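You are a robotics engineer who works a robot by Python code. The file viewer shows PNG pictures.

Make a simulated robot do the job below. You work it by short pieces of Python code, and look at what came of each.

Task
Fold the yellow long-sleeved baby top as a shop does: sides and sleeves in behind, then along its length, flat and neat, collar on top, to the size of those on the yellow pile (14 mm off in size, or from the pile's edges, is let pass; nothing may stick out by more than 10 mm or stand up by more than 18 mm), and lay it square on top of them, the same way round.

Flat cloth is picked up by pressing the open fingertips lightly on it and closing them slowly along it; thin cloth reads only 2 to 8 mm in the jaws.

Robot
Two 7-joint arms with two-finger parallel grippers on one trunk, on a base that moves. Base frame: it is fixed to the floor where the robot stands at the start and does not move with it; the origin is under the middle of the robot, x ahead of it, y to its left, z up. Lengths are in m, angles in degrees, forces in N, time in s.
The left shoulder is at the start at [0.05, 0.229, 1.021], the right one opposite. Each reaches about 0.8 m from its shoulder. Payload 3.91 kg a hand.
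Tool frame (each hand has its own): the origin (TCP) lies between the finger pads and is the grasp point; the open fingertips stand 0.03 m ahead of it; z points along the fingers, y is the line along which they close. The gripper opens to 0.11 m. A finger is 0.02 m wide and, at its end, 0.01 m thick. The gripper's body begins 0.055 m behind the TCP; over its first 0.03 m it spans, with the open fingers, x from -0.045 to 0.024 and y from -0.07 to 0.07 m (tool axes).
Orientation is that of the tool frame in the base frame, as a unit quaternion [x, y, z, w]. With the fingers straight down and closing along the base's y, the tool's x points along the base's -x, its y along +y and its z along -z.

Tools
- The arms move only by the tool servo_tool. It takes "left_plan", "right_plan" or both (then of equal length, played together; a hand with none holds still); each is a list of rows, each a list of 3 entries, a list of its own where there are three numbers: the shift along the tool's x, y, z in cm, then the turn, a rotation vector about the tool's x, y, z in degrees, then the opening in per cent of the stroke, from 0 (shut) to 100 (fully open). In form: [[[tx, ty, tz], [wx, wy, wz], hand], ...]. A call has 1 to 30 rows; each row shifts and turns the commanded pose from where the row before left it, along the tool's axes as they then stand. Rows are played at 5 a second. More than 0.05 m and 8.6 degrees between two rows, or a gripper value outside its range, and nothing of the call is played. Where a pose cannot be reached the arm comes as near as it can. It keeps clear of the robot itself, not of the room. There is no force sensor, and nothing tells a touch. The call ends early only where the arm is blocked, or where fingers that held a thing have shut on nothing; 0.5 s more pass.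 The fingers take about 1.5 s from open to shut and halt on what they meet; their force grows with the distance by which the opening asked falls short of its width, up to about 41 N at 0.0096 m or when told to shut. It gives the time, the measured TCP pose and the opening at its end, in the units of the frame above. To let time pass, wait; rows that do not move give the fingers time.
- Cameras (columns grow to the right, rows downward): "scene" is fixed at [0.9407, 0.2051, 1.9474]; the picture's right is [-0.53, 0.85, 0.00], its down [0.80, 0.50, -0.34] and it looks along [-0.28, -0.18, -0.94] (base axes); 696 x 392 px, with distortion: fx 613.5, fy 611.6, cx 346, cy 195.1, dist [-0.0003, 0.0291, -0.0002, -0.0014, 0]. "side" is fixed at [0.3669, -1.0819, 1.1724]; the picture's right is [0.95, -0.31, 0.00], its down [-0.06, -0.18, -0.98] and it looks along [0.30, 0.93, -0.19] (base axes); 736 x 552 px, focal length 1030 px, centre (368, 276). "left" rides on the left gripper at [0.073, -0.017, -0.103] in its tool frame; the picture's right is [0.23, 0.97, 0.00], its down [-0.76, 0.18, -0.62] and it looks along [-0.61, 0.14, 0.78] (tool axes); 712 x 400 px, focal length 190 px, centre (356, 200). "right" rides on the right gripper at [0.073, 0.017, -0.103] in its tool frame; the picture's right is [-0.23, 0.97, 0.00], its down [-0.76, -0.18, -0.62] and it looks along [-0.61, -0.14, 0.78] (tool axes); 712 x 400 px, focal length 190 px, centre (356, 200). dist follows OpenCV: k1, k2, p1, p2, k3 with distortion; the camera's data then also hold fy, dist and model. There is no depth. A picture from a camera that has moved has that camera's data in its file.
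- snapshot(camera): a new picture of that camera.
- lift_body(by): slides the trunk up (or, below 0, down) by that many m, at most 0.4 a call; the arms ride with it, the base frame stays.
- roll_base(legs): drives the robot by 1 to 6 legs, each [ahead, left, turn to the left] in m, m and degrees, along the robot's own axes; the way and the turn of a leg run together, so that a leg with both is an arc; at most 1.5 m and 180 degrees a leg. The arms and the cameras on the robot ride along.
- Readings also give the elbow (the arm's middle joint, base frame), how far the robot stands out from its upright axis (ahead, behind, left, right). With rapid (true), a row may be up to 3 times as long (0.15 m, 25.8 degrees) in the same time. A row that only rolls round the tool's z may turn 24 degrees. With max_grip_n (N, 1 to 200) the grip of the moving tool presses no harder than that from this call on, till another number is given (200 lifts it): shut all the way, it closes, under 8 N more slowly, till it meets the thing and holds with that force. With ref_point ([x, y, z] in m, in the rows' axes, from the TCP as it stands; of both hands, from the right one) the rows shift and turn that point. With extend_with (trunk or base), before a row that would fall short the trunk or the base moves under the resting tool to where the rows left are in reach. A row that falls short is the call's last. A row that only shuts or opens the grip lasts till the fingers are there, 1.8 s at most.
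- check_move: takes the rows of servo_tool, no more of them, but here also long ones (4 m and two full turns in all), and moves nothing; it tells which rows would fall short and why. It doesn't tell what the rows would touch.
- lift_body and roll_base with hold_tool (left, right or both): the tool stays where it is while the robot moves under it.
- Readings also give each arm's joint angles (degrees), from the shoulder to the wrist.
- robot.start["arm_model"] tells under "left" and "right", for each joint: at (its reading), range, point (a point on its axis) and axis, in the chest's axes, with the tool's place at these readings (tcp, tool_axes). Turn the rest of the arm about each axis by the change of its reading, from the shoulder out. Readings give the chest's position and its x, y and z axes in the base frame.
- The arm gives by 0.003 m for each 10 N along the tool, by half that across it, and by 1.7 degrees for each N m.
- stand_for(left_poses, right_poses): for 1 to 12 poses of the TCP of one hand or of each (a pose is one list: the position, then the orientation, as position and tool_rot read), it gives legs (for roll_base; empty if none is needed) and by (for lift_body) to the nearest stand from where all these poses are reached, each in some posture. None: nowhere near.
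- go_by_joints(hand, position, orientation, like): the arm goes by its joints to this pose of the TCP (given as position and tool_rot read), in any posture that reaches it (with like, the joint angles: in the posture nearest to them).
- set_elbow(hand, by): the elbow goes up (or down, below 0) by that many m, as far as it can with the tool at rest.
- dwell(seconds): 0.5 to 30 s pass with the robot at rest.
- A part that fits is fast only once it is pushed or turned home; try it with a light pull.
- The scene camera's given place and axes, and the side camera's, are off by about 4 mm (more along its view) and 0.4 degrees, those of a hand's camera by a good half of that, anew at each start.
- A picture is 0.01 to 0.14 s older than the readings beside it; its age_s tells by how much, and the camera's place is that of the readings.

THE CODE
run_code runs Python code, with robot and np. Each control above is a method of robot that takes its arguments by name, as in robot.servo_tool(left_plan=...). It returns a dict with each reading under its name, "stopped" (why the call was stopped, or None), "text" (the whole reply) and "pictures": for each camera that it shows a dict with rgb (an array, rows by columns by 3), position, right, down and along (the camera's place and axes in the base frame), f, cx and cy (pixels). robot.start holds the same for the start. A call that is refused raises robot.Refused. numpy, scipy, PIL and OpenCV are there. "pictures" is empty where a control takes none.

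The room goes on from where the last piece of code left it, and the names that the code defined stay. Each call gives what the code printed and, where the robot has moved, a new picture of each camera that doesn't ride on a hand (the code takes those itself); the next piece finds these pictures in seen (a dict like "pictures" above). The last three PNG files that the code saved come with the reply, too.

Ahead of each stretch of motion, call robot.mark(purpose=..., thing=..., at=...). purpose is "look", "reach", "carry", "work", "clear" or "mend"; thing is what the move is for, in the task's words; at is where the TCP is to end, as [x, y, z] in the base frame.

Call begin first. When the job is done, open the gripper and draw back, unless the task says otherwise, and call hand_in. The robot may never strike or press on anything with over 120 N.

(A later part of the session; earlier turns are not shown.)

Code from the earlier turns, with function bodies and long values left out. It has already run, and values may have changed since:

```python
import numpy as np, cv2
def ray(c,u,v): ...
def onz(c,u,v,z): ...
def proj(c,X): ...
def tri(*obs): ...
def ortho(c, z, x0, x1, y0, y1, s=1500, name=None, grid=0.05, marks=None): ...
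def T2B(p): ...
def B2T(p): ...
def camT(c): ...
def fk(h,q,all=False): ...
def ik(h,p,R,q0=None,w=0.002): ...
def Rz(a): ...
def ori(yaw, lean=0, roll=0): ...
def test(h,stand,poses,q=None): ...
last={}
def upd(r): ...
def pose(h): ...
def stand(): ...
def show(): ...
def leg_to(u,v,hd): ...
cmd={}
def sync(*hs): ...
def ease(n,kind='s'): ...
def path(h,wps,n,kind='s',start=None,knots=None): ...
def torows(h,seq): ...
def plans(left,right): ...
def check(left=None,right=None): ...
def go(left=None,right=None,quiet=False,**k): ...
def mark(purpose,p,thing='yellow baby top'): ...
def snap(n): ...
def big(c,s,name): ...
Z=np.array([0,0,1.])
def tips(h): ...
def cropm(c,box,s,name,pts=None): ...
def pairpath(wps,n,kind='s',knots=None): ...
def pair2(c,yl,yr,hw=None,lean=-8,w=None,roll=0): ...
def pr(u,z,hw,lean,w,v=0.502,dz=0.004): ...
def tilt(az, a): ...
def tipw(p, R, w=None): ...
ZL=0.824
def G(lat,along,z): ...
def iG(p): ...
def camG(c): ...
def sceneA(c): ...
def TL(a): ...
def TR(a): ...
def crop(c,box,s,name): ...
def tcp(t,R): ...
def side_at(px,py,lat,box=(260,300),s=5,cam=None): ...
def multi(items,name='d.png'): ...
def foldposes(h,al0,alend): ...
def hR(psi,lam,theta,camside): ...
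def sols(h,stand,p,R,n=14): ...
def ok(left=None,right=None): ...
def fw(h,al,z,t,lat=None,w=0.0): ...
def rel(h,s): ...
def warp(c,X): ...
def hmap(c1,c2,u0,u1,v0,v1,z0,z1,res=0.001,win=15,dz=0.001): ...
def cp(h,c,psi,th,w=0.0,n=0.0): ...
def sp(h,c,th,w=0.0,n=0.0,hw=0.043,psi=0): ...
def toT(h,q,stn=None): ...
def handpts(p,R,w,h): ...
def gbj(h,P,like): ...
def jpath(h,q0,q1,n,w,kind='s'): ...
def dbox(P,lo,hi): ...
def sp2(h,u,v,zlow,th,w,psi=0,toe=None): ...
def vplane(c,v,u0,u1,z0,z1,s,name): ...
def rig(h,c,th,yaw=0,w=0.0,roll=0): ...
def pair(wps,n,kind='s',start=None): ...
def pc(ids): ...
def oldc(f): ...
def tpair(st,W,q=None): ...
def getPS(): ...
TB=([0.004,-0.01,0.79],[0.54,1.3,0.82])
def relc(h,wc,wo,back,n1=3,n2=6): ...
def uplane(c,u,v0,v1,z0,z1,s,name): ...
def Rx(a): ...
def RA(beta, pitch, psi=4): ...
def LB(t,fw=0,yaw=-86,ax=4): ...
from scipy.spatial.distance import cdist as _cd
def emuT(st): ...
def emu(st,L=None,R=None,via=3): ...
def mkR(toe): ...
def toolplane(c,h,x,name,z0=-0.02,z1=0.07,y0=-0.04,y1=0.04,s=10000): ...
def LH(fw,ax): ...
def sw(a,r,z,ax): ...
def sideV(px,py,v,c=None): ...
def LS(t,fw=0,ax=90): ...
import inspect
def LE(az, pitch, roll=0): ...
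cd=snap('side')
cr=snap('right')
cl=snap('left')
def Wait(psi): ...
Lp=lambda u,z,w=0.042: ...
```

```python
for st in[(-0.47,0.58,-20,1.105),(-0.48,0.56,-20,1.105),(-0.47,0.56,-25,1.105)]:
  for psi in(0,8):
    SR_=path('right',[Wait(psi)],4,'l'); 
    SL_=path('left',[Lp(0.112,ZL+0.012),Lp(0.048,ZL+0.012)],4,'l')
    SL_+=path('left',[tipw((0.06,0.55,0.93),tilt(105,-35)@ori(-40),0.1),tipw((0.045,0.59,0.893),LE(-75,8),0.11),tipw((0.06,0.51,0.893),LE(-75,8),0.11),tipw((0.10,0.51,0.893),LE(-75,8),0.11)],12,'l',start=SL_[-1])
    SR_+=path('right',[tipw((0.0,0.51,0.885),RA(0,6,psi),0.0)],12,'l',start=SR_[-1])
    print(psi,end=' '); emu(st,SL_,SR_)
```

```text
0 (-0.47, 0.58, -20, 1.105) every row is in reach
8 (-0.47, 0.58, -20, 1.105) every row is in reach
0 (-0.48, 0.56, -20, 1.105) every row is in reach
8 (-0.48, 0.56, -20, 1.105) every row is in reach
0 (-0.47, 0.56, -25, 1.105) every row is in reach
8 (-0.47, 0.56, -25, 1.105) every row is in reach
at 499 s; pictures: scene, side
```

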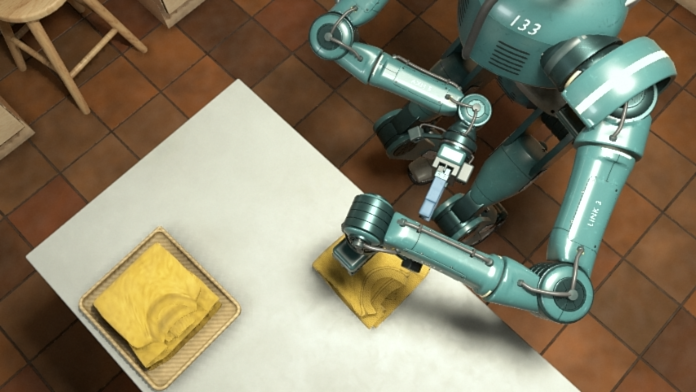

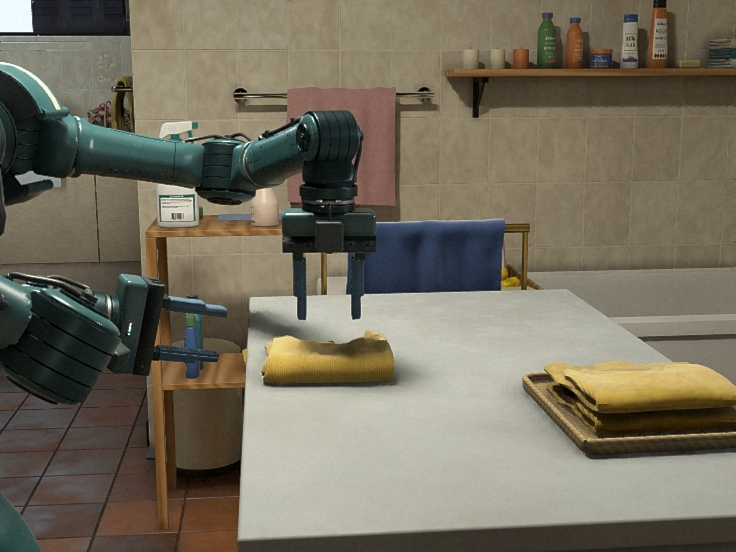

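```python
qL=np.array(last['left_joint angles']); qR=np.array(last['right_joint angles']); print(qL,qR,robot.start['arm_model']['left']['range'])
for psi in(0,8,16):
    SR_=path('right',[Wait(psi)],4,'l'); 
    SL_=path('left',[Lp(0.112,ZL+0.012),Lp(0.048,ZL+0.012)],4,'l')
    SL_+=path('left',[tipw((0.06,0.55,0.93),tilt(105,-35)@ori(-40),0.1),tipw((0.045,0.59,0.893),LE(-75,8),0.11),tipw((0.06,0.51,0.893),LE(-75,8),0.11),tipw((0.10,0.51,0.893),LE(-75,8),0.11)],12,'l',start=SL_[-1])
    SR_+=path('right',[tipw((0.0,0.51,0.885),RA(0,6,psi),0.0)],12,'l',start=SR_[-1])
    print(psi); check(None,SR_)
check(SL_,None)
for st in[stand(),(-0.47,0.58,-20,1.105),(-0.47,0.56,-25,1.105)]:
    print(np.round(st,3)); test('left',st,[s[:2] for s in SL_[3::2]]+[SL_[-1][:2]],qL)
```

```text
[  74.1   40.2  -67.5   96.8   79.2 -103.3  -24.5] [  59.7   -3.2 -111.1  112.7  -23.   -89.8    5.9] [[-66.0, 170.0], [-23.0, 147.0], [-147.0, 147.0], [2.0, 144.0], [-164.0, 164.0], [-115.0, 115.0], [-172.0, 172.0]]
0
right_plan 16 max step cm 1.1 deg 5.4
every row is in reach
8
right_plan 16 max step cm 1.0 deg 3.9
every row is in reach
16
right_plan 16 max step cm 1.0 deg 3.1
every row is in reach
left_plan 16 max step cm 6.9 deg 13.4
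left hand would fall short: row 14, 15, 16 (row 14: joint 3, 5 at its end (1 is at the shoulder); short by 0.005 m and 12.0 degrees; another posture of the arm reaches the last pose; with extend_with the robot looks for a place from which the rows are in reach)
[ -0.405   0.398 -14.5     1.105]
left [0.048 0.468 0.866] [ 66.  45. -70. 111.  75. -98. -15.] err 0.0000 0.0 elb [ 0.27  0.43 -0.09]
left [0.054 0.518 0.923] [ 64.  62. -59. 116.  89. -88.  -4.] err 0.0000 0.0 elb [ 0.2   0.49 -0.06]
left [0.055 0.557 0.953] [ 61.  79. -56. 120. 101. -70.   5.] err 0.0000 0.0 elb [ 0.12  0.53 -0.03]
left [0.052 0.586 0.945] [ 55.  91. -62. 117. 125. -51.  -2.] err 0.0000 0.0 elb [0.07 0.54 0.  ]
left [0.043 0.609 0.914] [ 59.  95. -83. 112. 161. -44. -25.] err 0.0000 0.0 elb [0.04 0.54 0.01]
left [0.037 0.618 0.897] [ 121.  108. -144.  113.  161.  -45.  -13.] err 0.0153 5.0 elb [-0.01  0.53 -0.06]
left [0.092 0.539 0.897] [  7.  71. -27. 105. 161. -37. -12.] err 0.0000 0.0 elb [ 0.08  0.52 -0.1 ]
left [0.092 0.539 0.897] [  6.  71. -27. 105. 161. -37. -12.] err 0.0000 0.0 elb [ 0.08  0.52 -0.1 ]
[ -0.47    0.58  -20.      1.105]
left [0.048 0.468 0.866] [ 73.  18. -73.  77.  72. -97. -17.] err 0.0000 0.0 elb [ 0.34  0.31 -0.08]
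left [0.054 0.518 0.923] [ 70.  33. -61.  93.  78. -93.   3.] err 0.0000 0.0 elb [ 0.31  0.38 -0.08]
left [0.055 0.557 0.953] [ 62.  46. -51. 105.  80. -81.  23.] err 0.0000 0.0 elb [ 0.25  0.44 -0.09]
left [0.052 0.586 0.945] [ 47.  57. -42. 110.  89. -62.  32.] err 0.0000 0.0 elb [ 0.19  0.48 -0.11]
left [0.043 0.609 0.914] [ 24.  63. -30. 111. 107. -41.  27.] err 0.0000 0.0 elb [ 0.13  0.5  -0.13]
left [0.037 0.618 0.897] [  2.  53. -14. 111. 121. -33.  20.] err 0.0000 0.0 elb [ 0.08  0.47 -0.19]
left [0.092 0.539 0.897] [ 23.  42. -29.  97. 108. -33.  29.] err 0.0000 0.0 elb [ 0.16  0.43 -0.21]
left [0.092 0.539 0.897] [ 23.  42. -29.  97. 108. -33.  29.] err 0.0000 0.0 elb [ 0.16  0.43 -0.21]
[ -0.47    0.56  -25.      1.105]
left [0.048 0.468 0.866] [ 71.  29. -71.  87.  73. -98. -13.] err 0.0000 0.0 elb [ 0.32  0.36 -0.09]
left [0.054 0.518 0.923] [ 67.  45. -59. 100.  81. -91.   5.] err 0.0000 0.0 elb [ 0.27  0.44 -0.08]
left [0.055 0.557 0.953] [ 60.  60. -51. 111.  85. -77.  23.] err 0.0000 0.0 elb [ 0.2   0.49 -0.07]
left [0.052 0.586 0.945] [ 47.  74. -47. 115.  99. -52.  28.] err 0.0000 0.0 elb [ 0.13  0.52 -0.06]
left [0.043 0.609 0.914] [ 26.  83. -43. 115. 136. -27.   5.] err 0.0000 0.0 elb [ 0.09  0.53 -0.04]
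left [0.037 0.618 0.897] [-15.  67.  -5. 113. 152. -26.  -5.] err 0.0000 0.0 elb [ 0.04  0.51 -0.12]
left [0.092 0.539 0.897] [ 20.  58. -33. 102. 134. -23.  13.] err 0.0000 0.0 elb [ 0.12  0.49 -0.16]
left [0.092 0.539 0.897] [ 20.  58. -33. 102. 134. -23.  13.] err 0.0000 0.0 elb [ 0.12  0.49 -0.16]
at 499 s; pictures: scene, side
```

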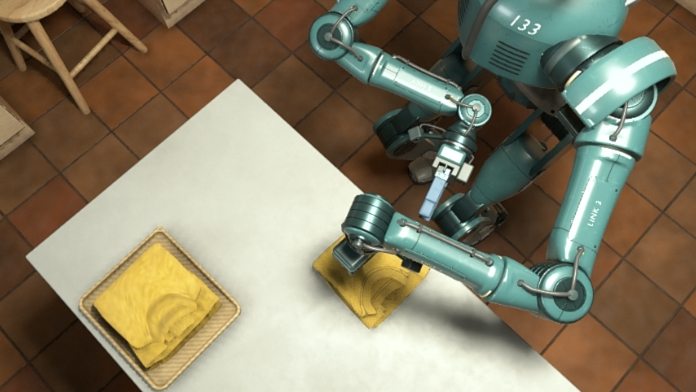

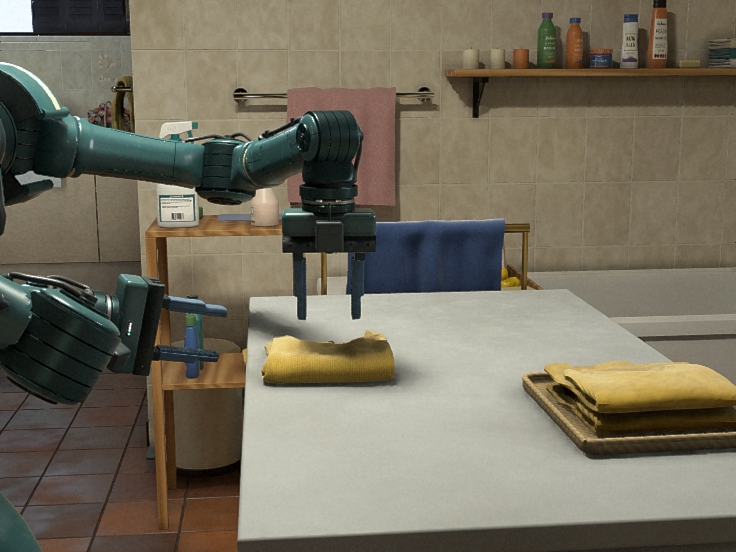

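```python
lg=leg_to(-0.47,0.585,-18); print(lg)
mark('reach',cmd['left'][0],'folded yellow baby top')
r=upd(robot.roll_base(legs=[lg],hold_tool='both')); print(r['text'][:400]); show()
```

```text
[-0.11429749773230032, 0.16121512875292912, -3.4999999999999982]
clock: 503.2
left_position: [0.7043, 0.0906, 0.9196]
left_tool_rot: [0.789, 0.615, 0.002, 0.001]
left_grip_width: 0.0515
left_joint angles: [82.3, 7.9, -72.1, 53.3, 73.5, -98.6, -31.0]
left_elbow: [0.5989, 0.3701, 1.0699]
right_position: [0.5474, 0.139, 0.8714]
right_tool_rot: [0.569, -0.53, 0.414, -0.473]
right_grip_width: 0.0459
right_joint angles: [71.9, 29.0, -113.2, 121.2, -26.6, -62.3, 15.1]
t 503.2 stopped None stand [ -0.471   0.583 -18.3     1.105]
left [0.1086 0.4616 0.9196] z [ 0.004  0.002 -1.   ] y [ 0.999 -0.035  0.004] w 0.0515 [82.3, 7.9, -72.1, 53.3, 73.5, -98.6, -31.0]
right [-0.0549  0.4761  0.8714] z [ 0.93   0.301 -0.21 ] y [-0.209 -0.035 -0.977] w 0.0459 [71.9, 29.0, -113.2, 121.2, -26.6, -62.3, 15.1]
at 503 s; pictures: scene, side
```

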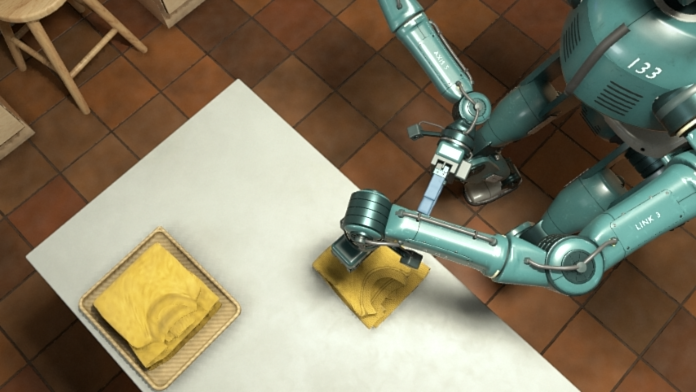

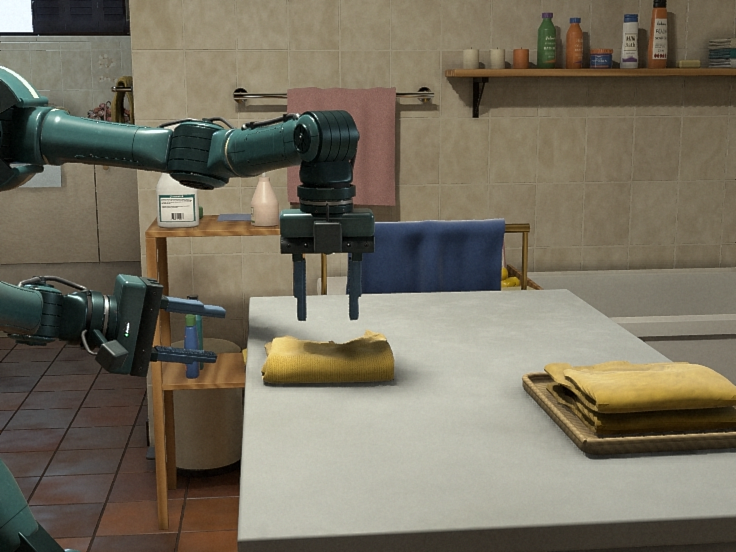

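```python
sync()
def Wait(psi=4): return sp2('right',-0.001,0.508,0.8145,0,0.064,psi=psi,toe=0)
s1=path('right',[sp2('right',-0.014,0.502,0.826,5,0.058,psi=10,toe=0),Wait()],10,'s')
s0=path('left',[Lp(0.112,ZL+0.045,0.044),Lp(0.112,ZL+0.0115,0.044)],10,'s')
s0=[(p,R,0.0515) for p,R,w in s0]
check(s0,s1)
print(min(dbox(handpts(*a,'right'),*TB) for a in s1),min(_cd(handpts(*a,'left'),handpts(*b,'right')).min() for a,b in zip(s0,s1)))
ok(s0,s1); mark('reach',s0[-1][0],'folded yellow baby top'); go(s0,s1)
cs=snap('scene'); cd=snap('side')
ortho(sceneA(cs),0.835,-0.06,0.26,0.25,0.65,3200,'a.png')
vplane(cd,0.50,-0.08,0.18,0.79,0.91,5000,'b.png')
big(snap('right'),2,'c.png')
```

```text
left_plan 10 max step cm 0.7 deg 0.1
right_plan 10 max step cm 0.6 deg 2.4
every row is in reach
0.004302435262558739 0.05158468509883443
left off mm [ 0.2 -0.3  2.2] deg 0.4 w 0.0514
right off mm [-0.1  0.   0.5] deg 0.1 w 0.065
at 508 s; pictures: scene, side, a.png, b.png, c.png
```

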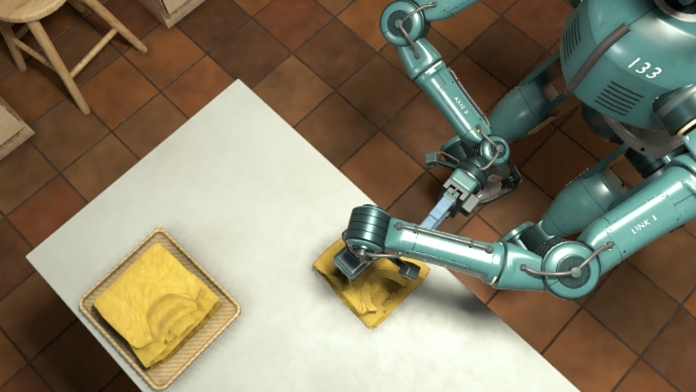

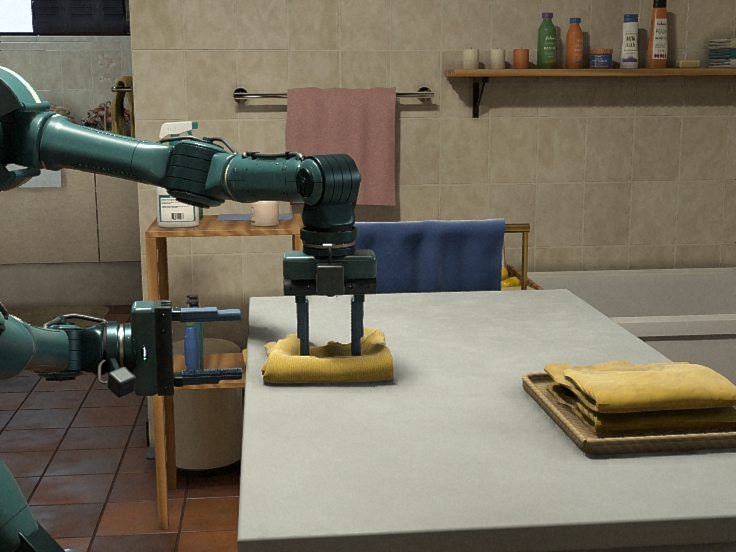

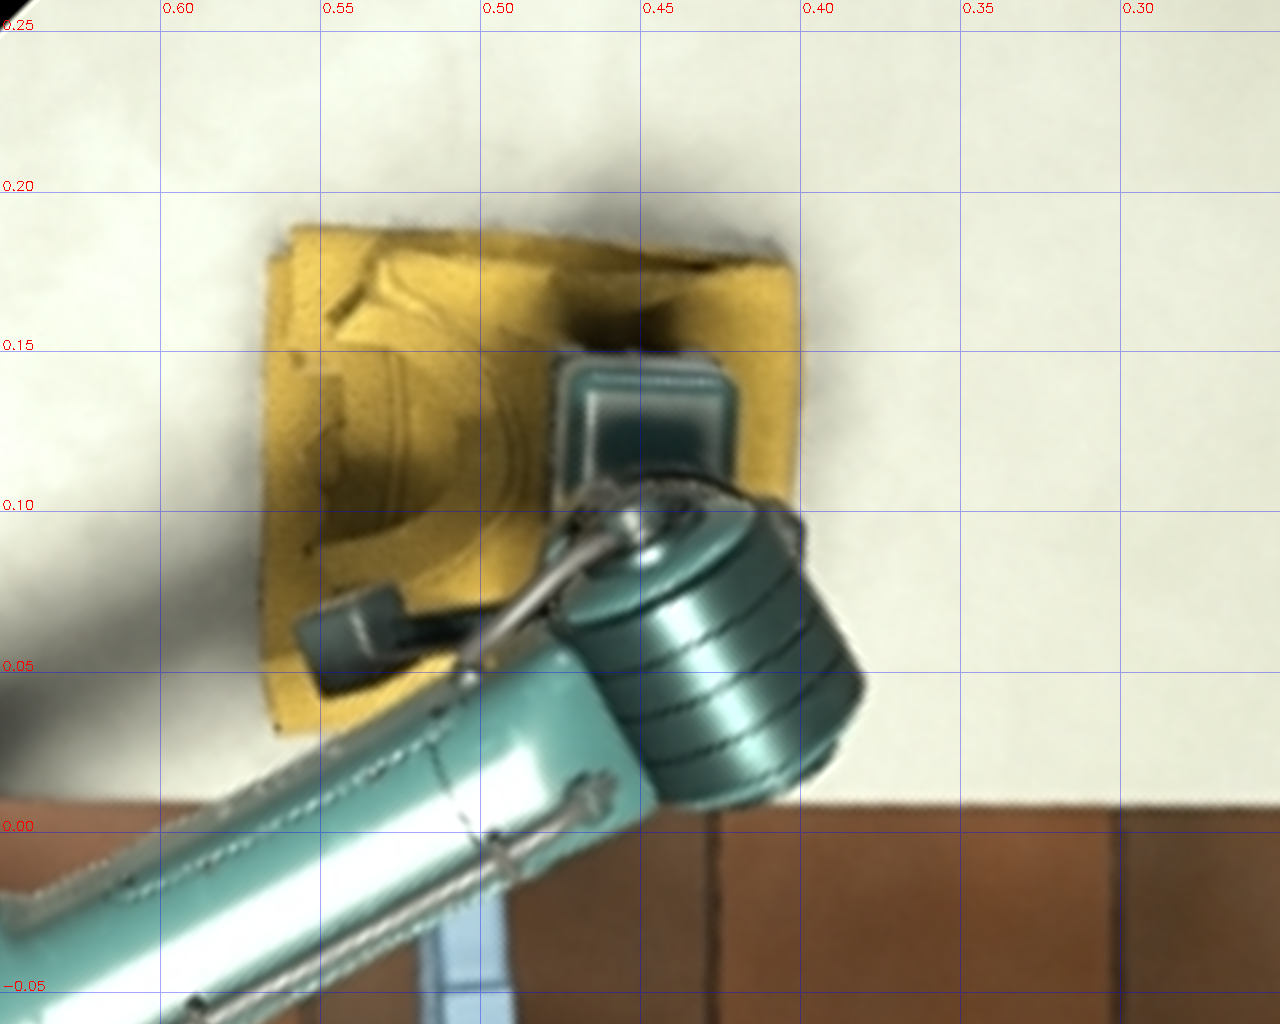

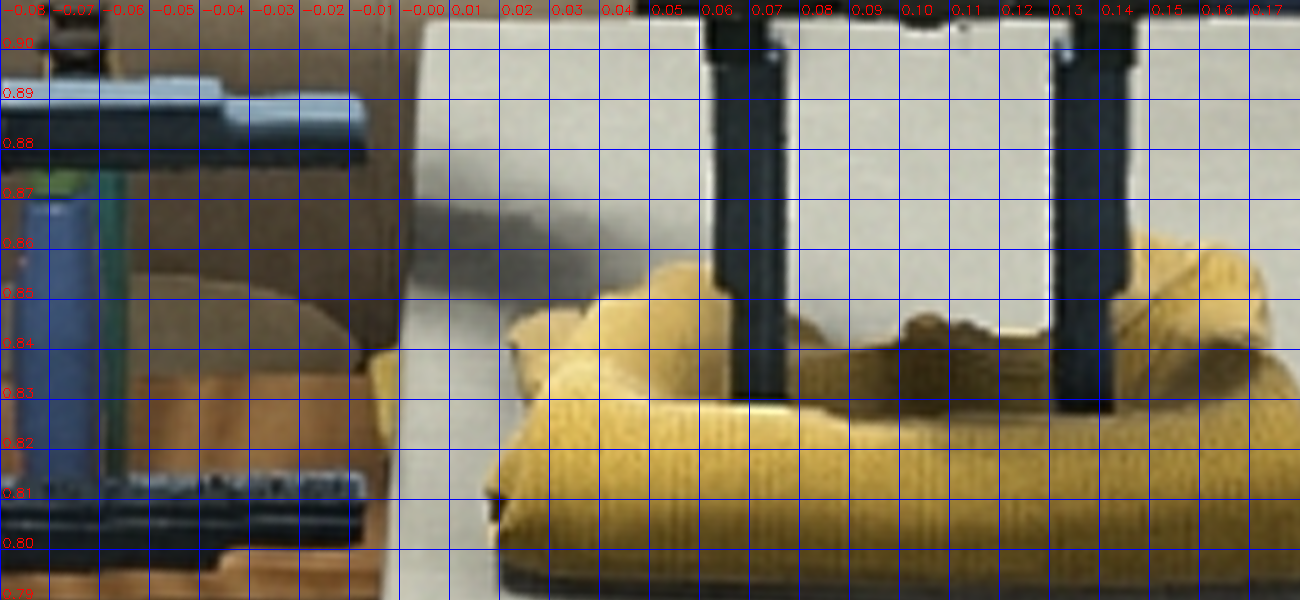

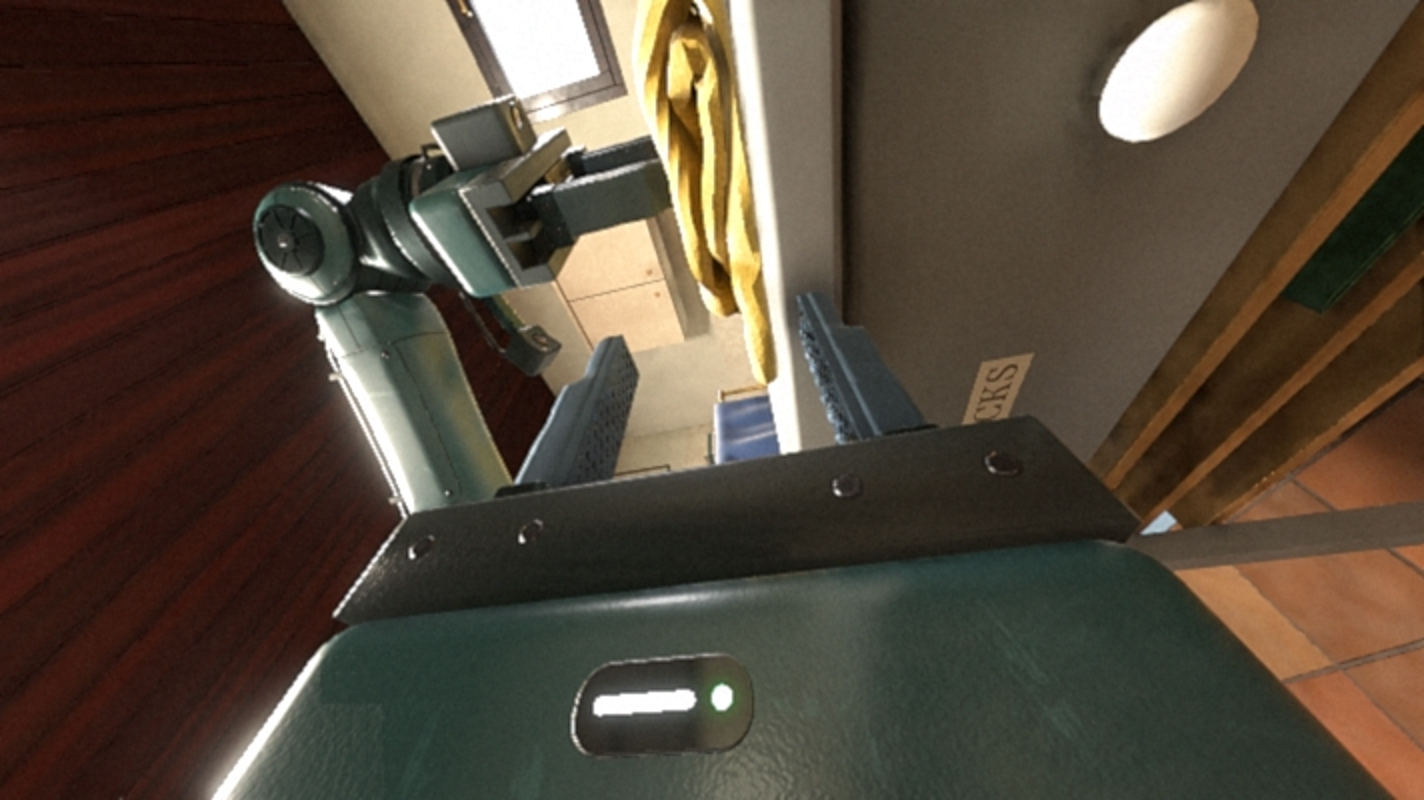

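```python
s0=path('left',[Lp(0.111,ZL+0.0125,0.0515)],1,'l')
s0+=path('left',[Lp(0.049,ZL+0.0125,0.0515)],11,'s',start=s0[-1])
print(min(_cd(handpts(*a,'left'),handpts(*cmd['right'],'right')).min() for a in s0))
ok(s0,None); mark('carry',s0[-1][0],'folded yellow baby top'); go(s0,None)
cs=snap('scene'); cd=snap('side'); cr=snap('right'); cl=snap('left')
vplane(cd,0.50,-0.08,0.18,0.79,0.91,5000,'a.png')
big(cr,2,'b.png'); ortho(cl,0.835,-0.07,0.16,0.38,0.60,4600,'c.png',grid=0.02)
```

```text
0.021704543109492595
left off mm [ 0.9 -0.   1.5] deg 0.2 w 0.0515
at 516 s; pictures: scene, side, a.png, b.png, c.png
```

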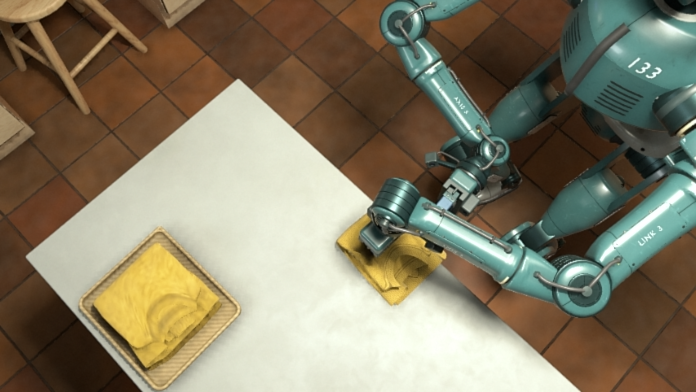

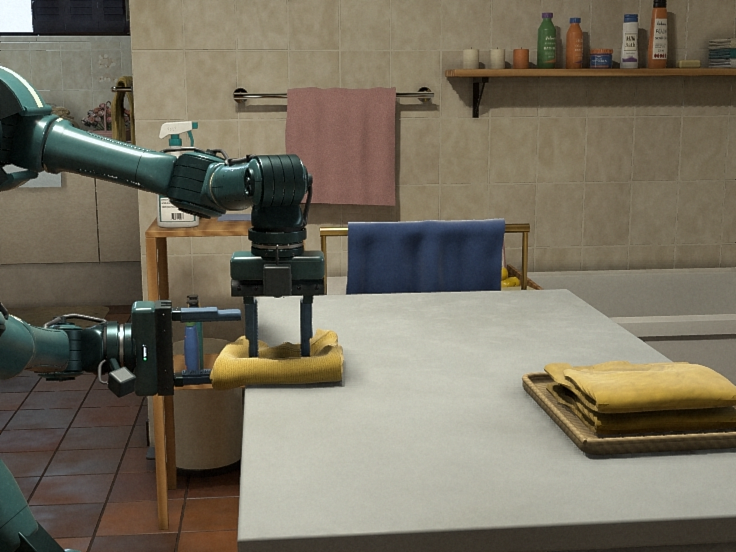

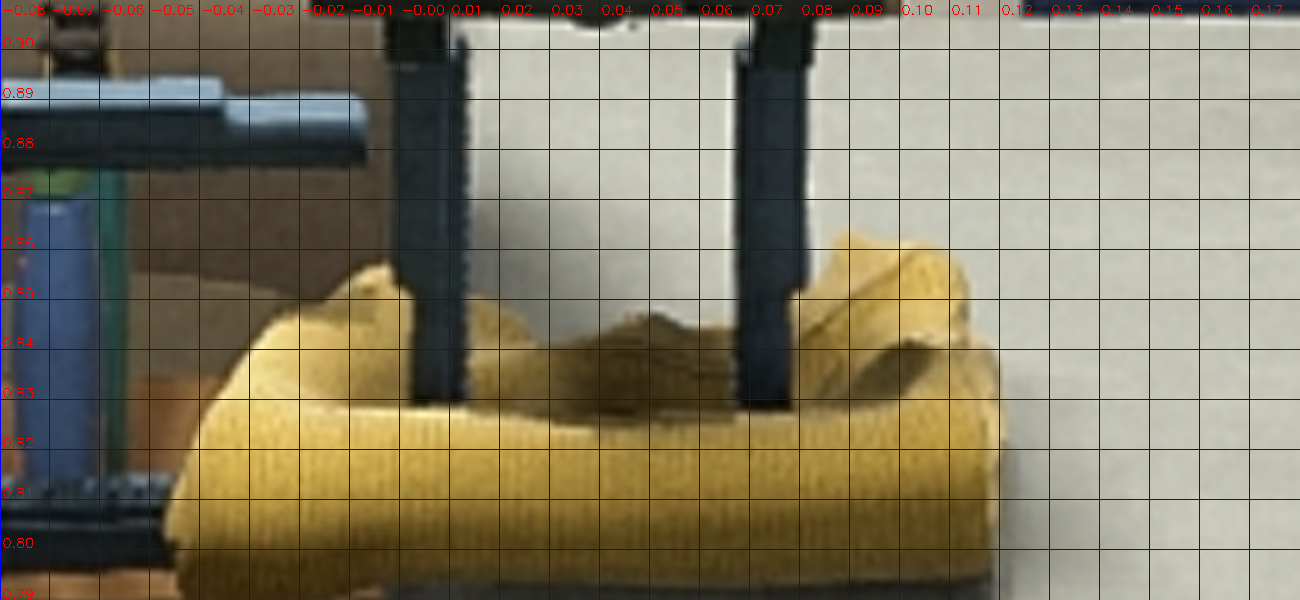

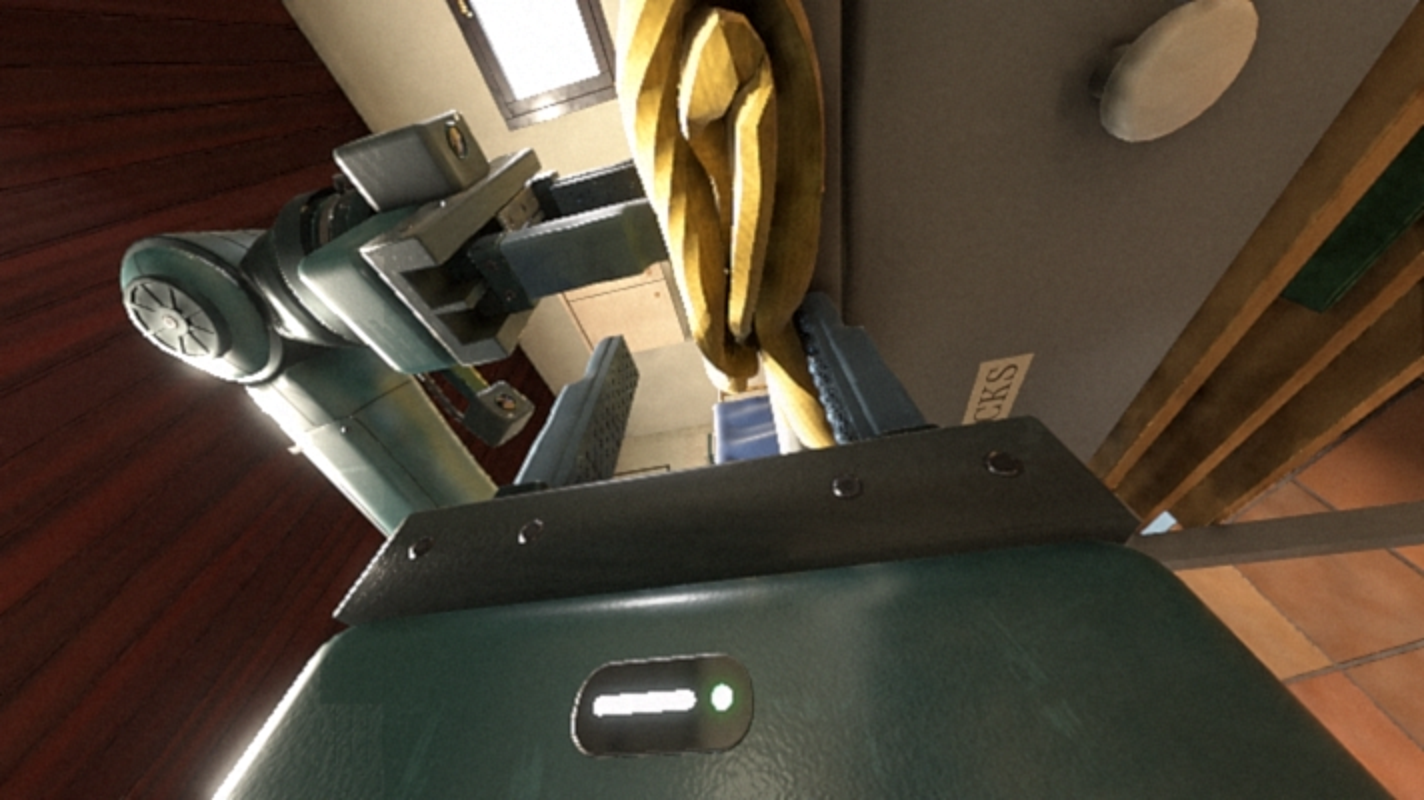

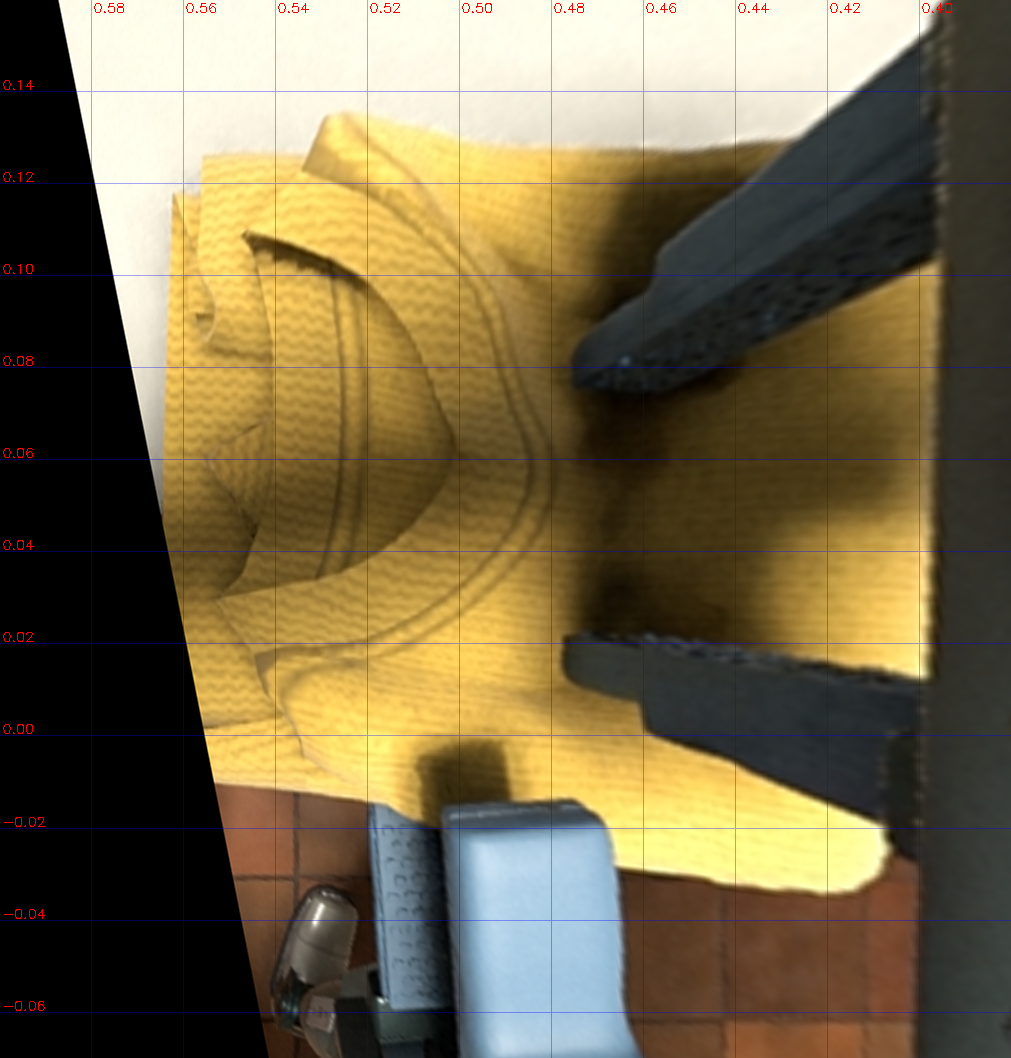

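```python
crop(cr,(330,90,470,240),8,'a.png')
uplane(cr,-0.012,0.40,0.60,0.79,0.89,6000,'b.png')
print(cl['position'],cr['position'])
crop(cl,(200,0,360,120),9,'c.png')
```

```text
[0.0342363  0.54252982 0.9707    ] [-0.12869684  0.42619134  0.8295    ]
at 516 s; pictures: a.png, b.png, c.png
```

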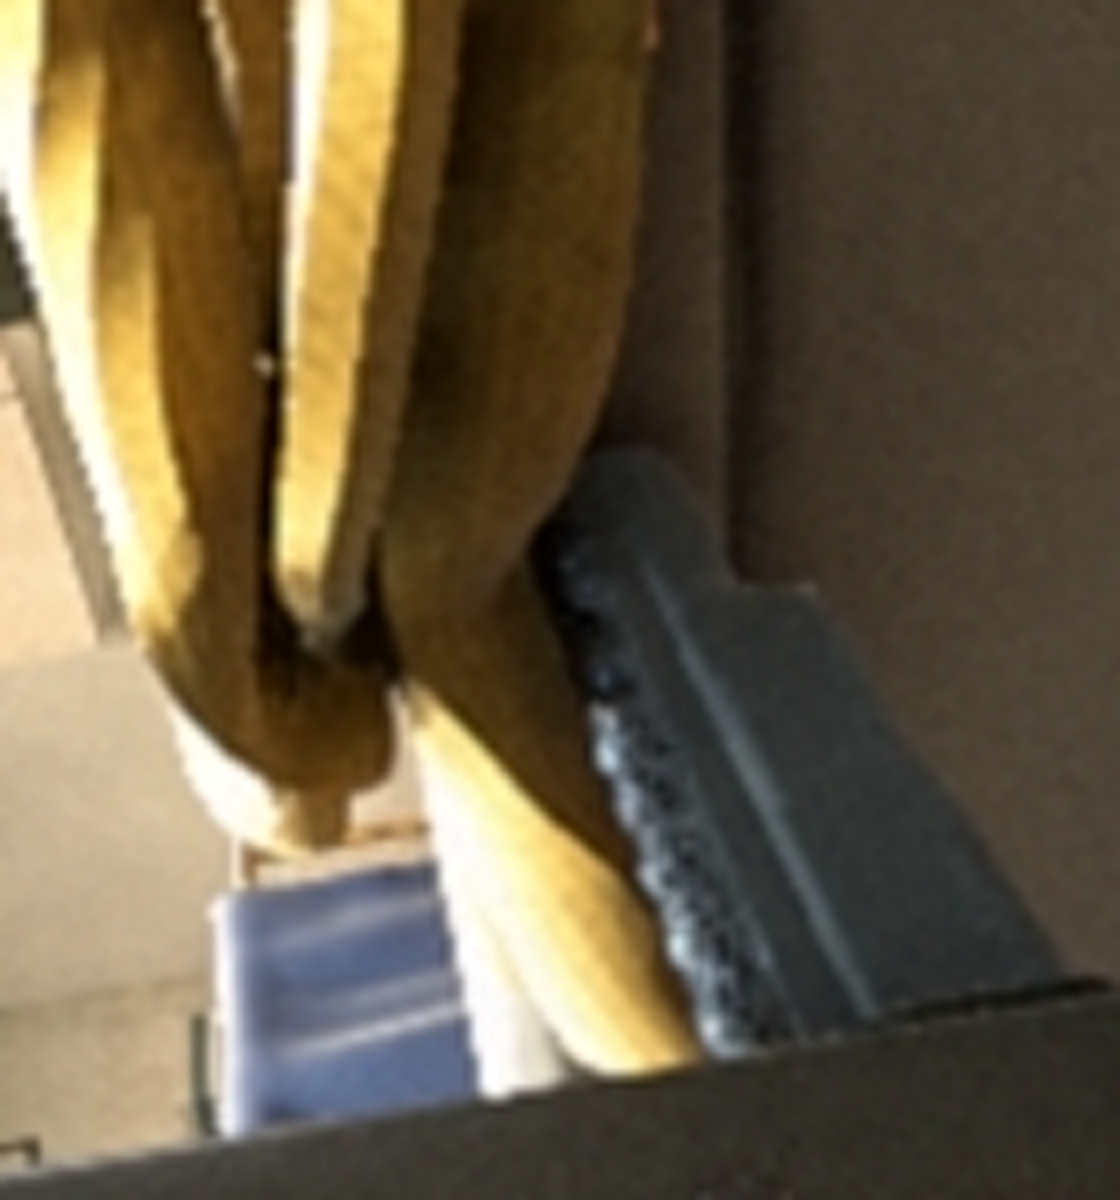

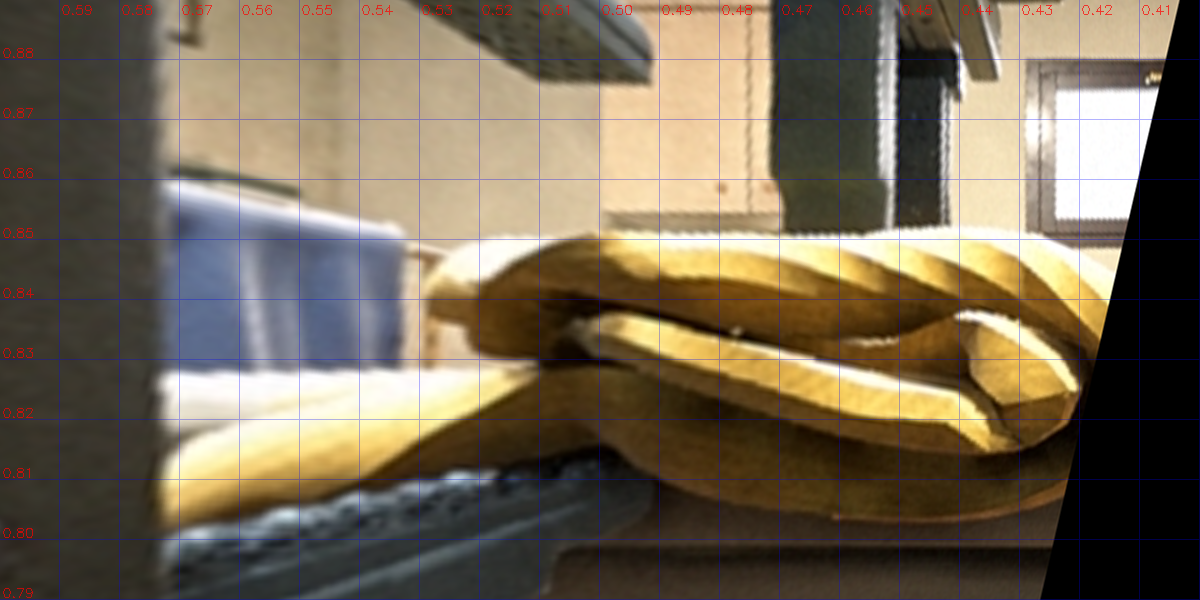

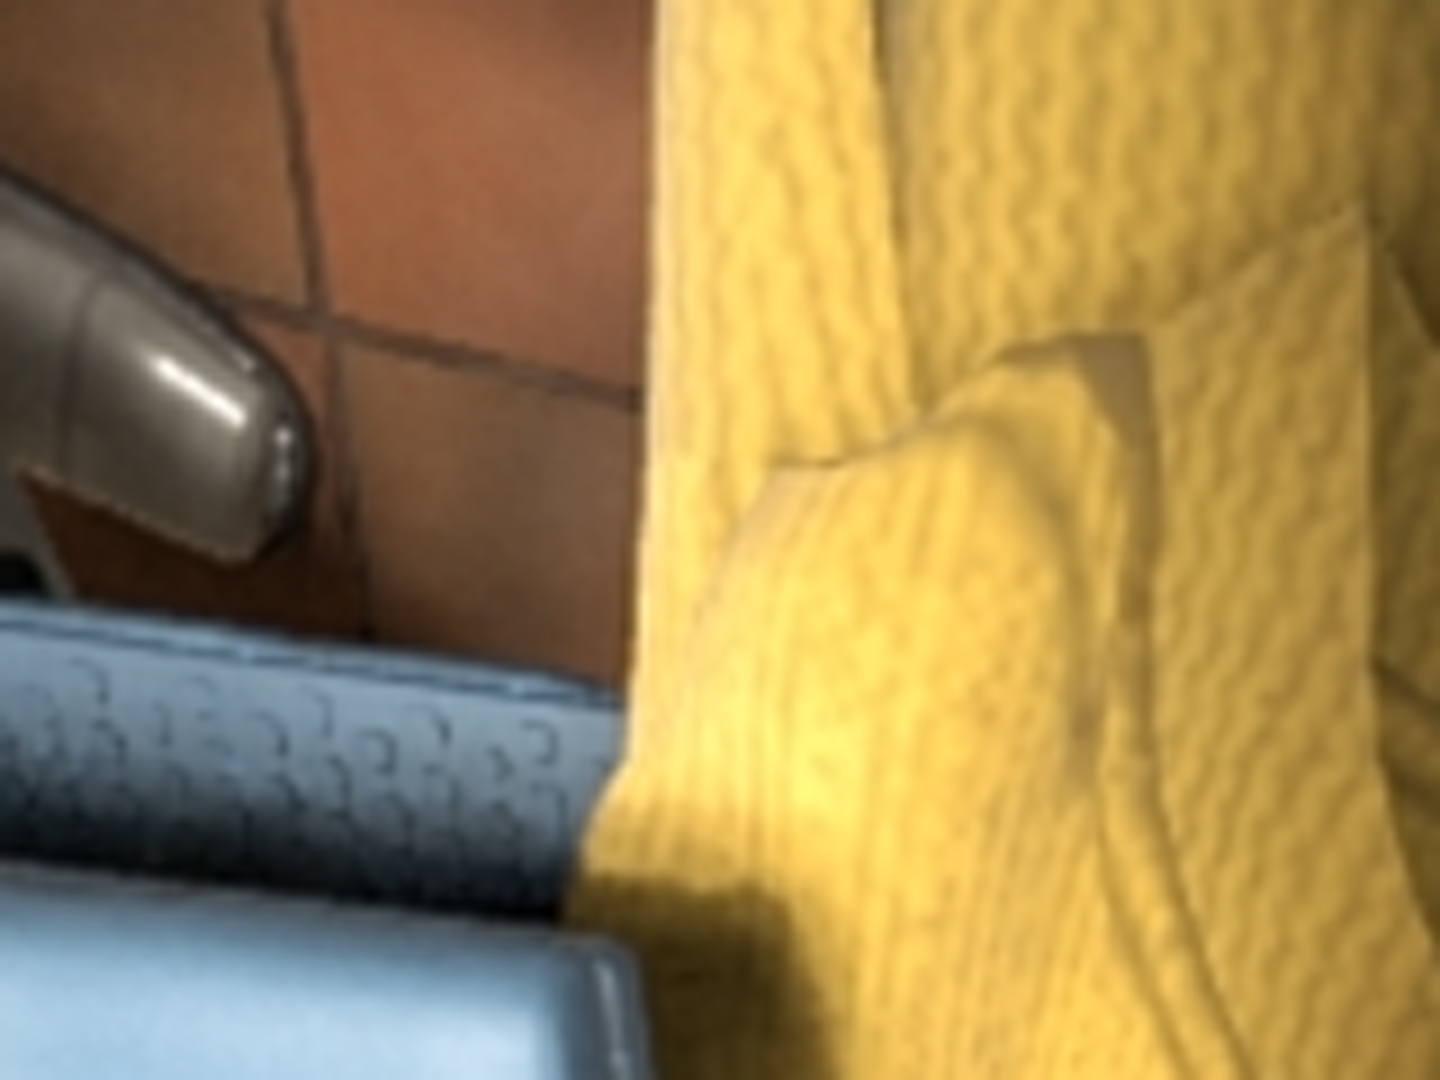

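```python
Wc=lambda z,w: sp2('right',-0.001,0.508,z,0,w,psi=4,toe=0)
s1=path('right',[Wc(0.8195,0.046),Wc(0.821,0.013)],8,'l')
s1+=[(s1[-1][0]-Z*0.001,s1[-1][1],0.006),(s1[-1][0]-Z*0.002,s1[-1][1],0.0)]
print(min(_cd(handpts(*cmd['left'],'left'),handpts(*b,'right')).min() for b in s1))
ok(None,s1); mark('reach',s1[-1][0],'folded yellow baby top'); go(None,s1,max_grip_n=15)
cs=snap('scene'); cd=snap('side'); cr=snap('right'); cl=snap('left')
big(cr,2,'b.png'); ortho(cl,0.835,-0.07,0.16,0.38,0.60,4600,'c.png',grid=0.02); show()
```

```text
0.021122648819556732
right off mm [-0.1  0.3  0.3] deg 0.1 w 0.0286
t 521.2 stopped None stand [ -0.471   0.584 -18.3     1.105]
left [0.0499 0.468  0.8682] z [ 0.003  0.    -1.   ] y [ 0.999 -0.035  0.003] w 0.0515 [74.5, 14.3, -73.9, 72.8, 71.9, -96.8, -18.6]
right [-0.031   0.5062  0.8258] z [0.998 0.069 0.002] y [ 0.002  0.    -1.   ] w 0.0286 [58.2, 13.7, -112.7, 101.5, -42.5, -79.8, 19.8]
at 522 s; pictures: scene, side, b.png, c.png
```

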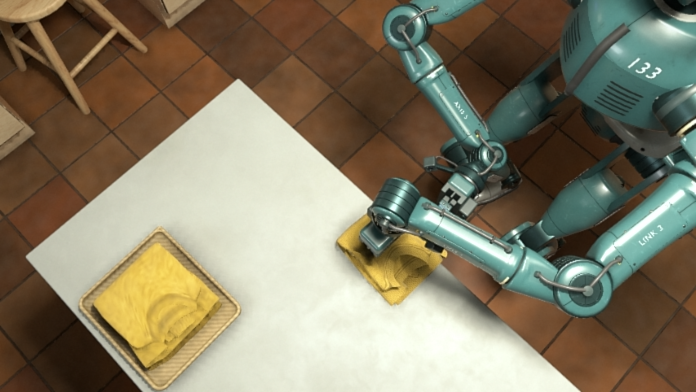

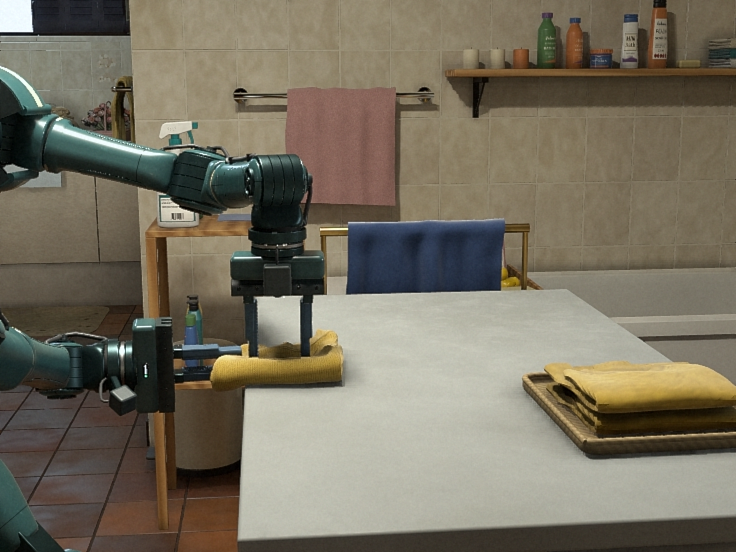

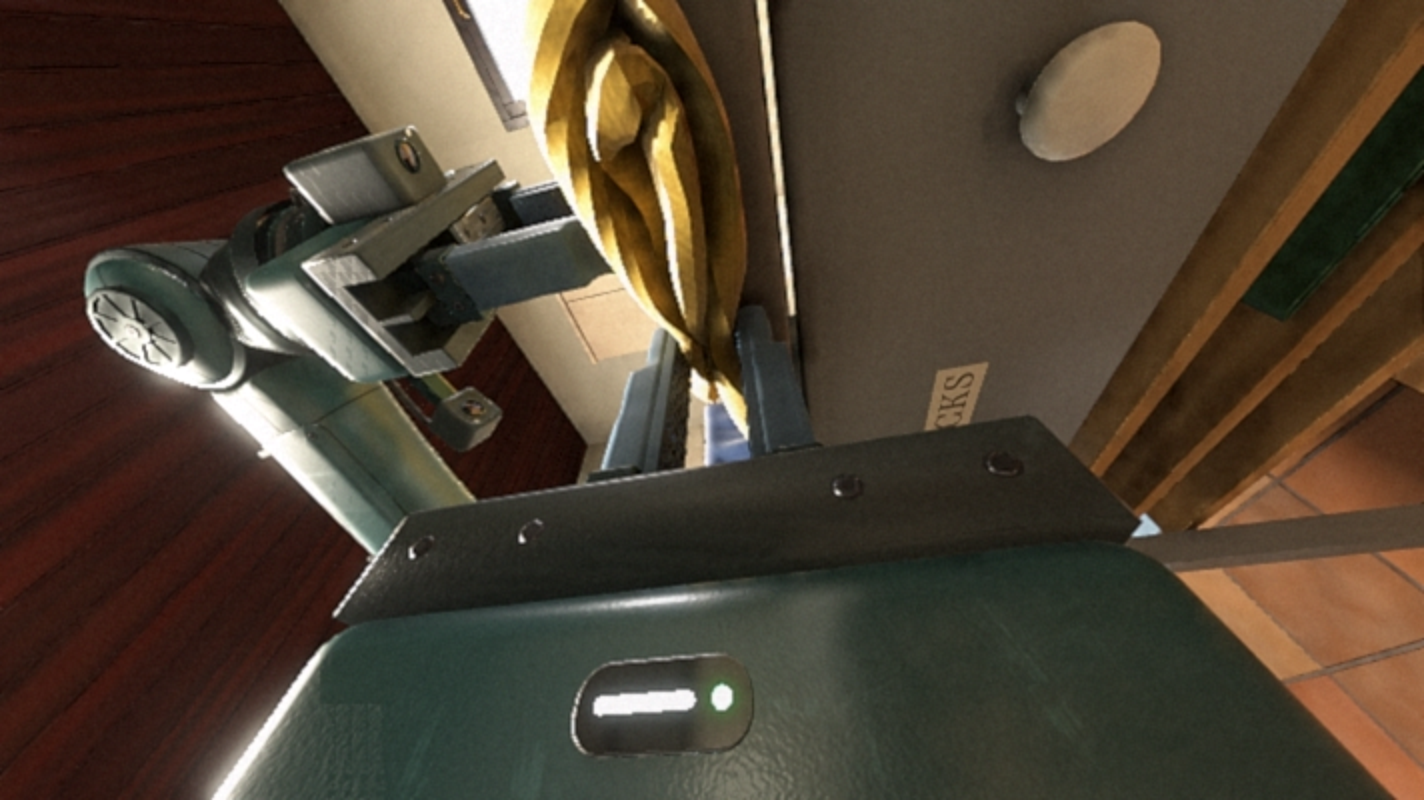

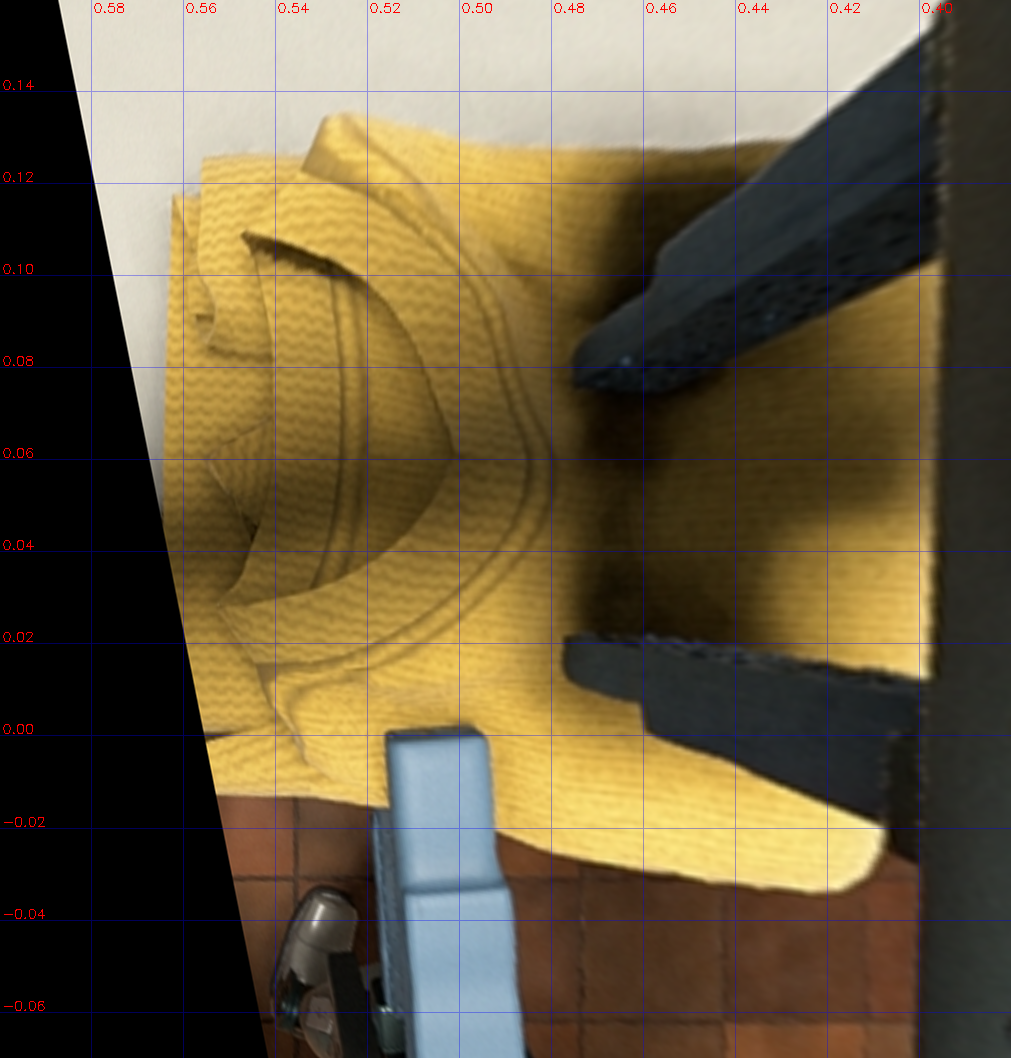

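```python
r=upd(robot.dwell(seconds=0.5)); show()
cr=snap('right'); cl=snap('left')
big(cr,2,'b.png'); ortho(cl,0.835,-0.07,0.16,0.38,0.60,4600,'c.png',grid=0.02)
```

```text
t 523.8 stopped None stand [ -0.471   0.584 -18.3     1.105]
left [0.0498 0.468  0.8682] z [ 0.003  0.    -1.   ] y [ 0.999 -0.035  0.003] w 0.0515 [74.5, 14.3, -73.9, 72.8, 71.9, -96.8, -18.6]
right [-0.031   0.5061  0.8263] z [0.998 0.07  0.005] y [ 0.005 -0.002 -1.   ] w 0.0094 [58.1, 13.7, -112.7, 101.4, -42.8, -79.8, 19.7]
at 524 s; pictures: scene, side, b.png, c.png
```

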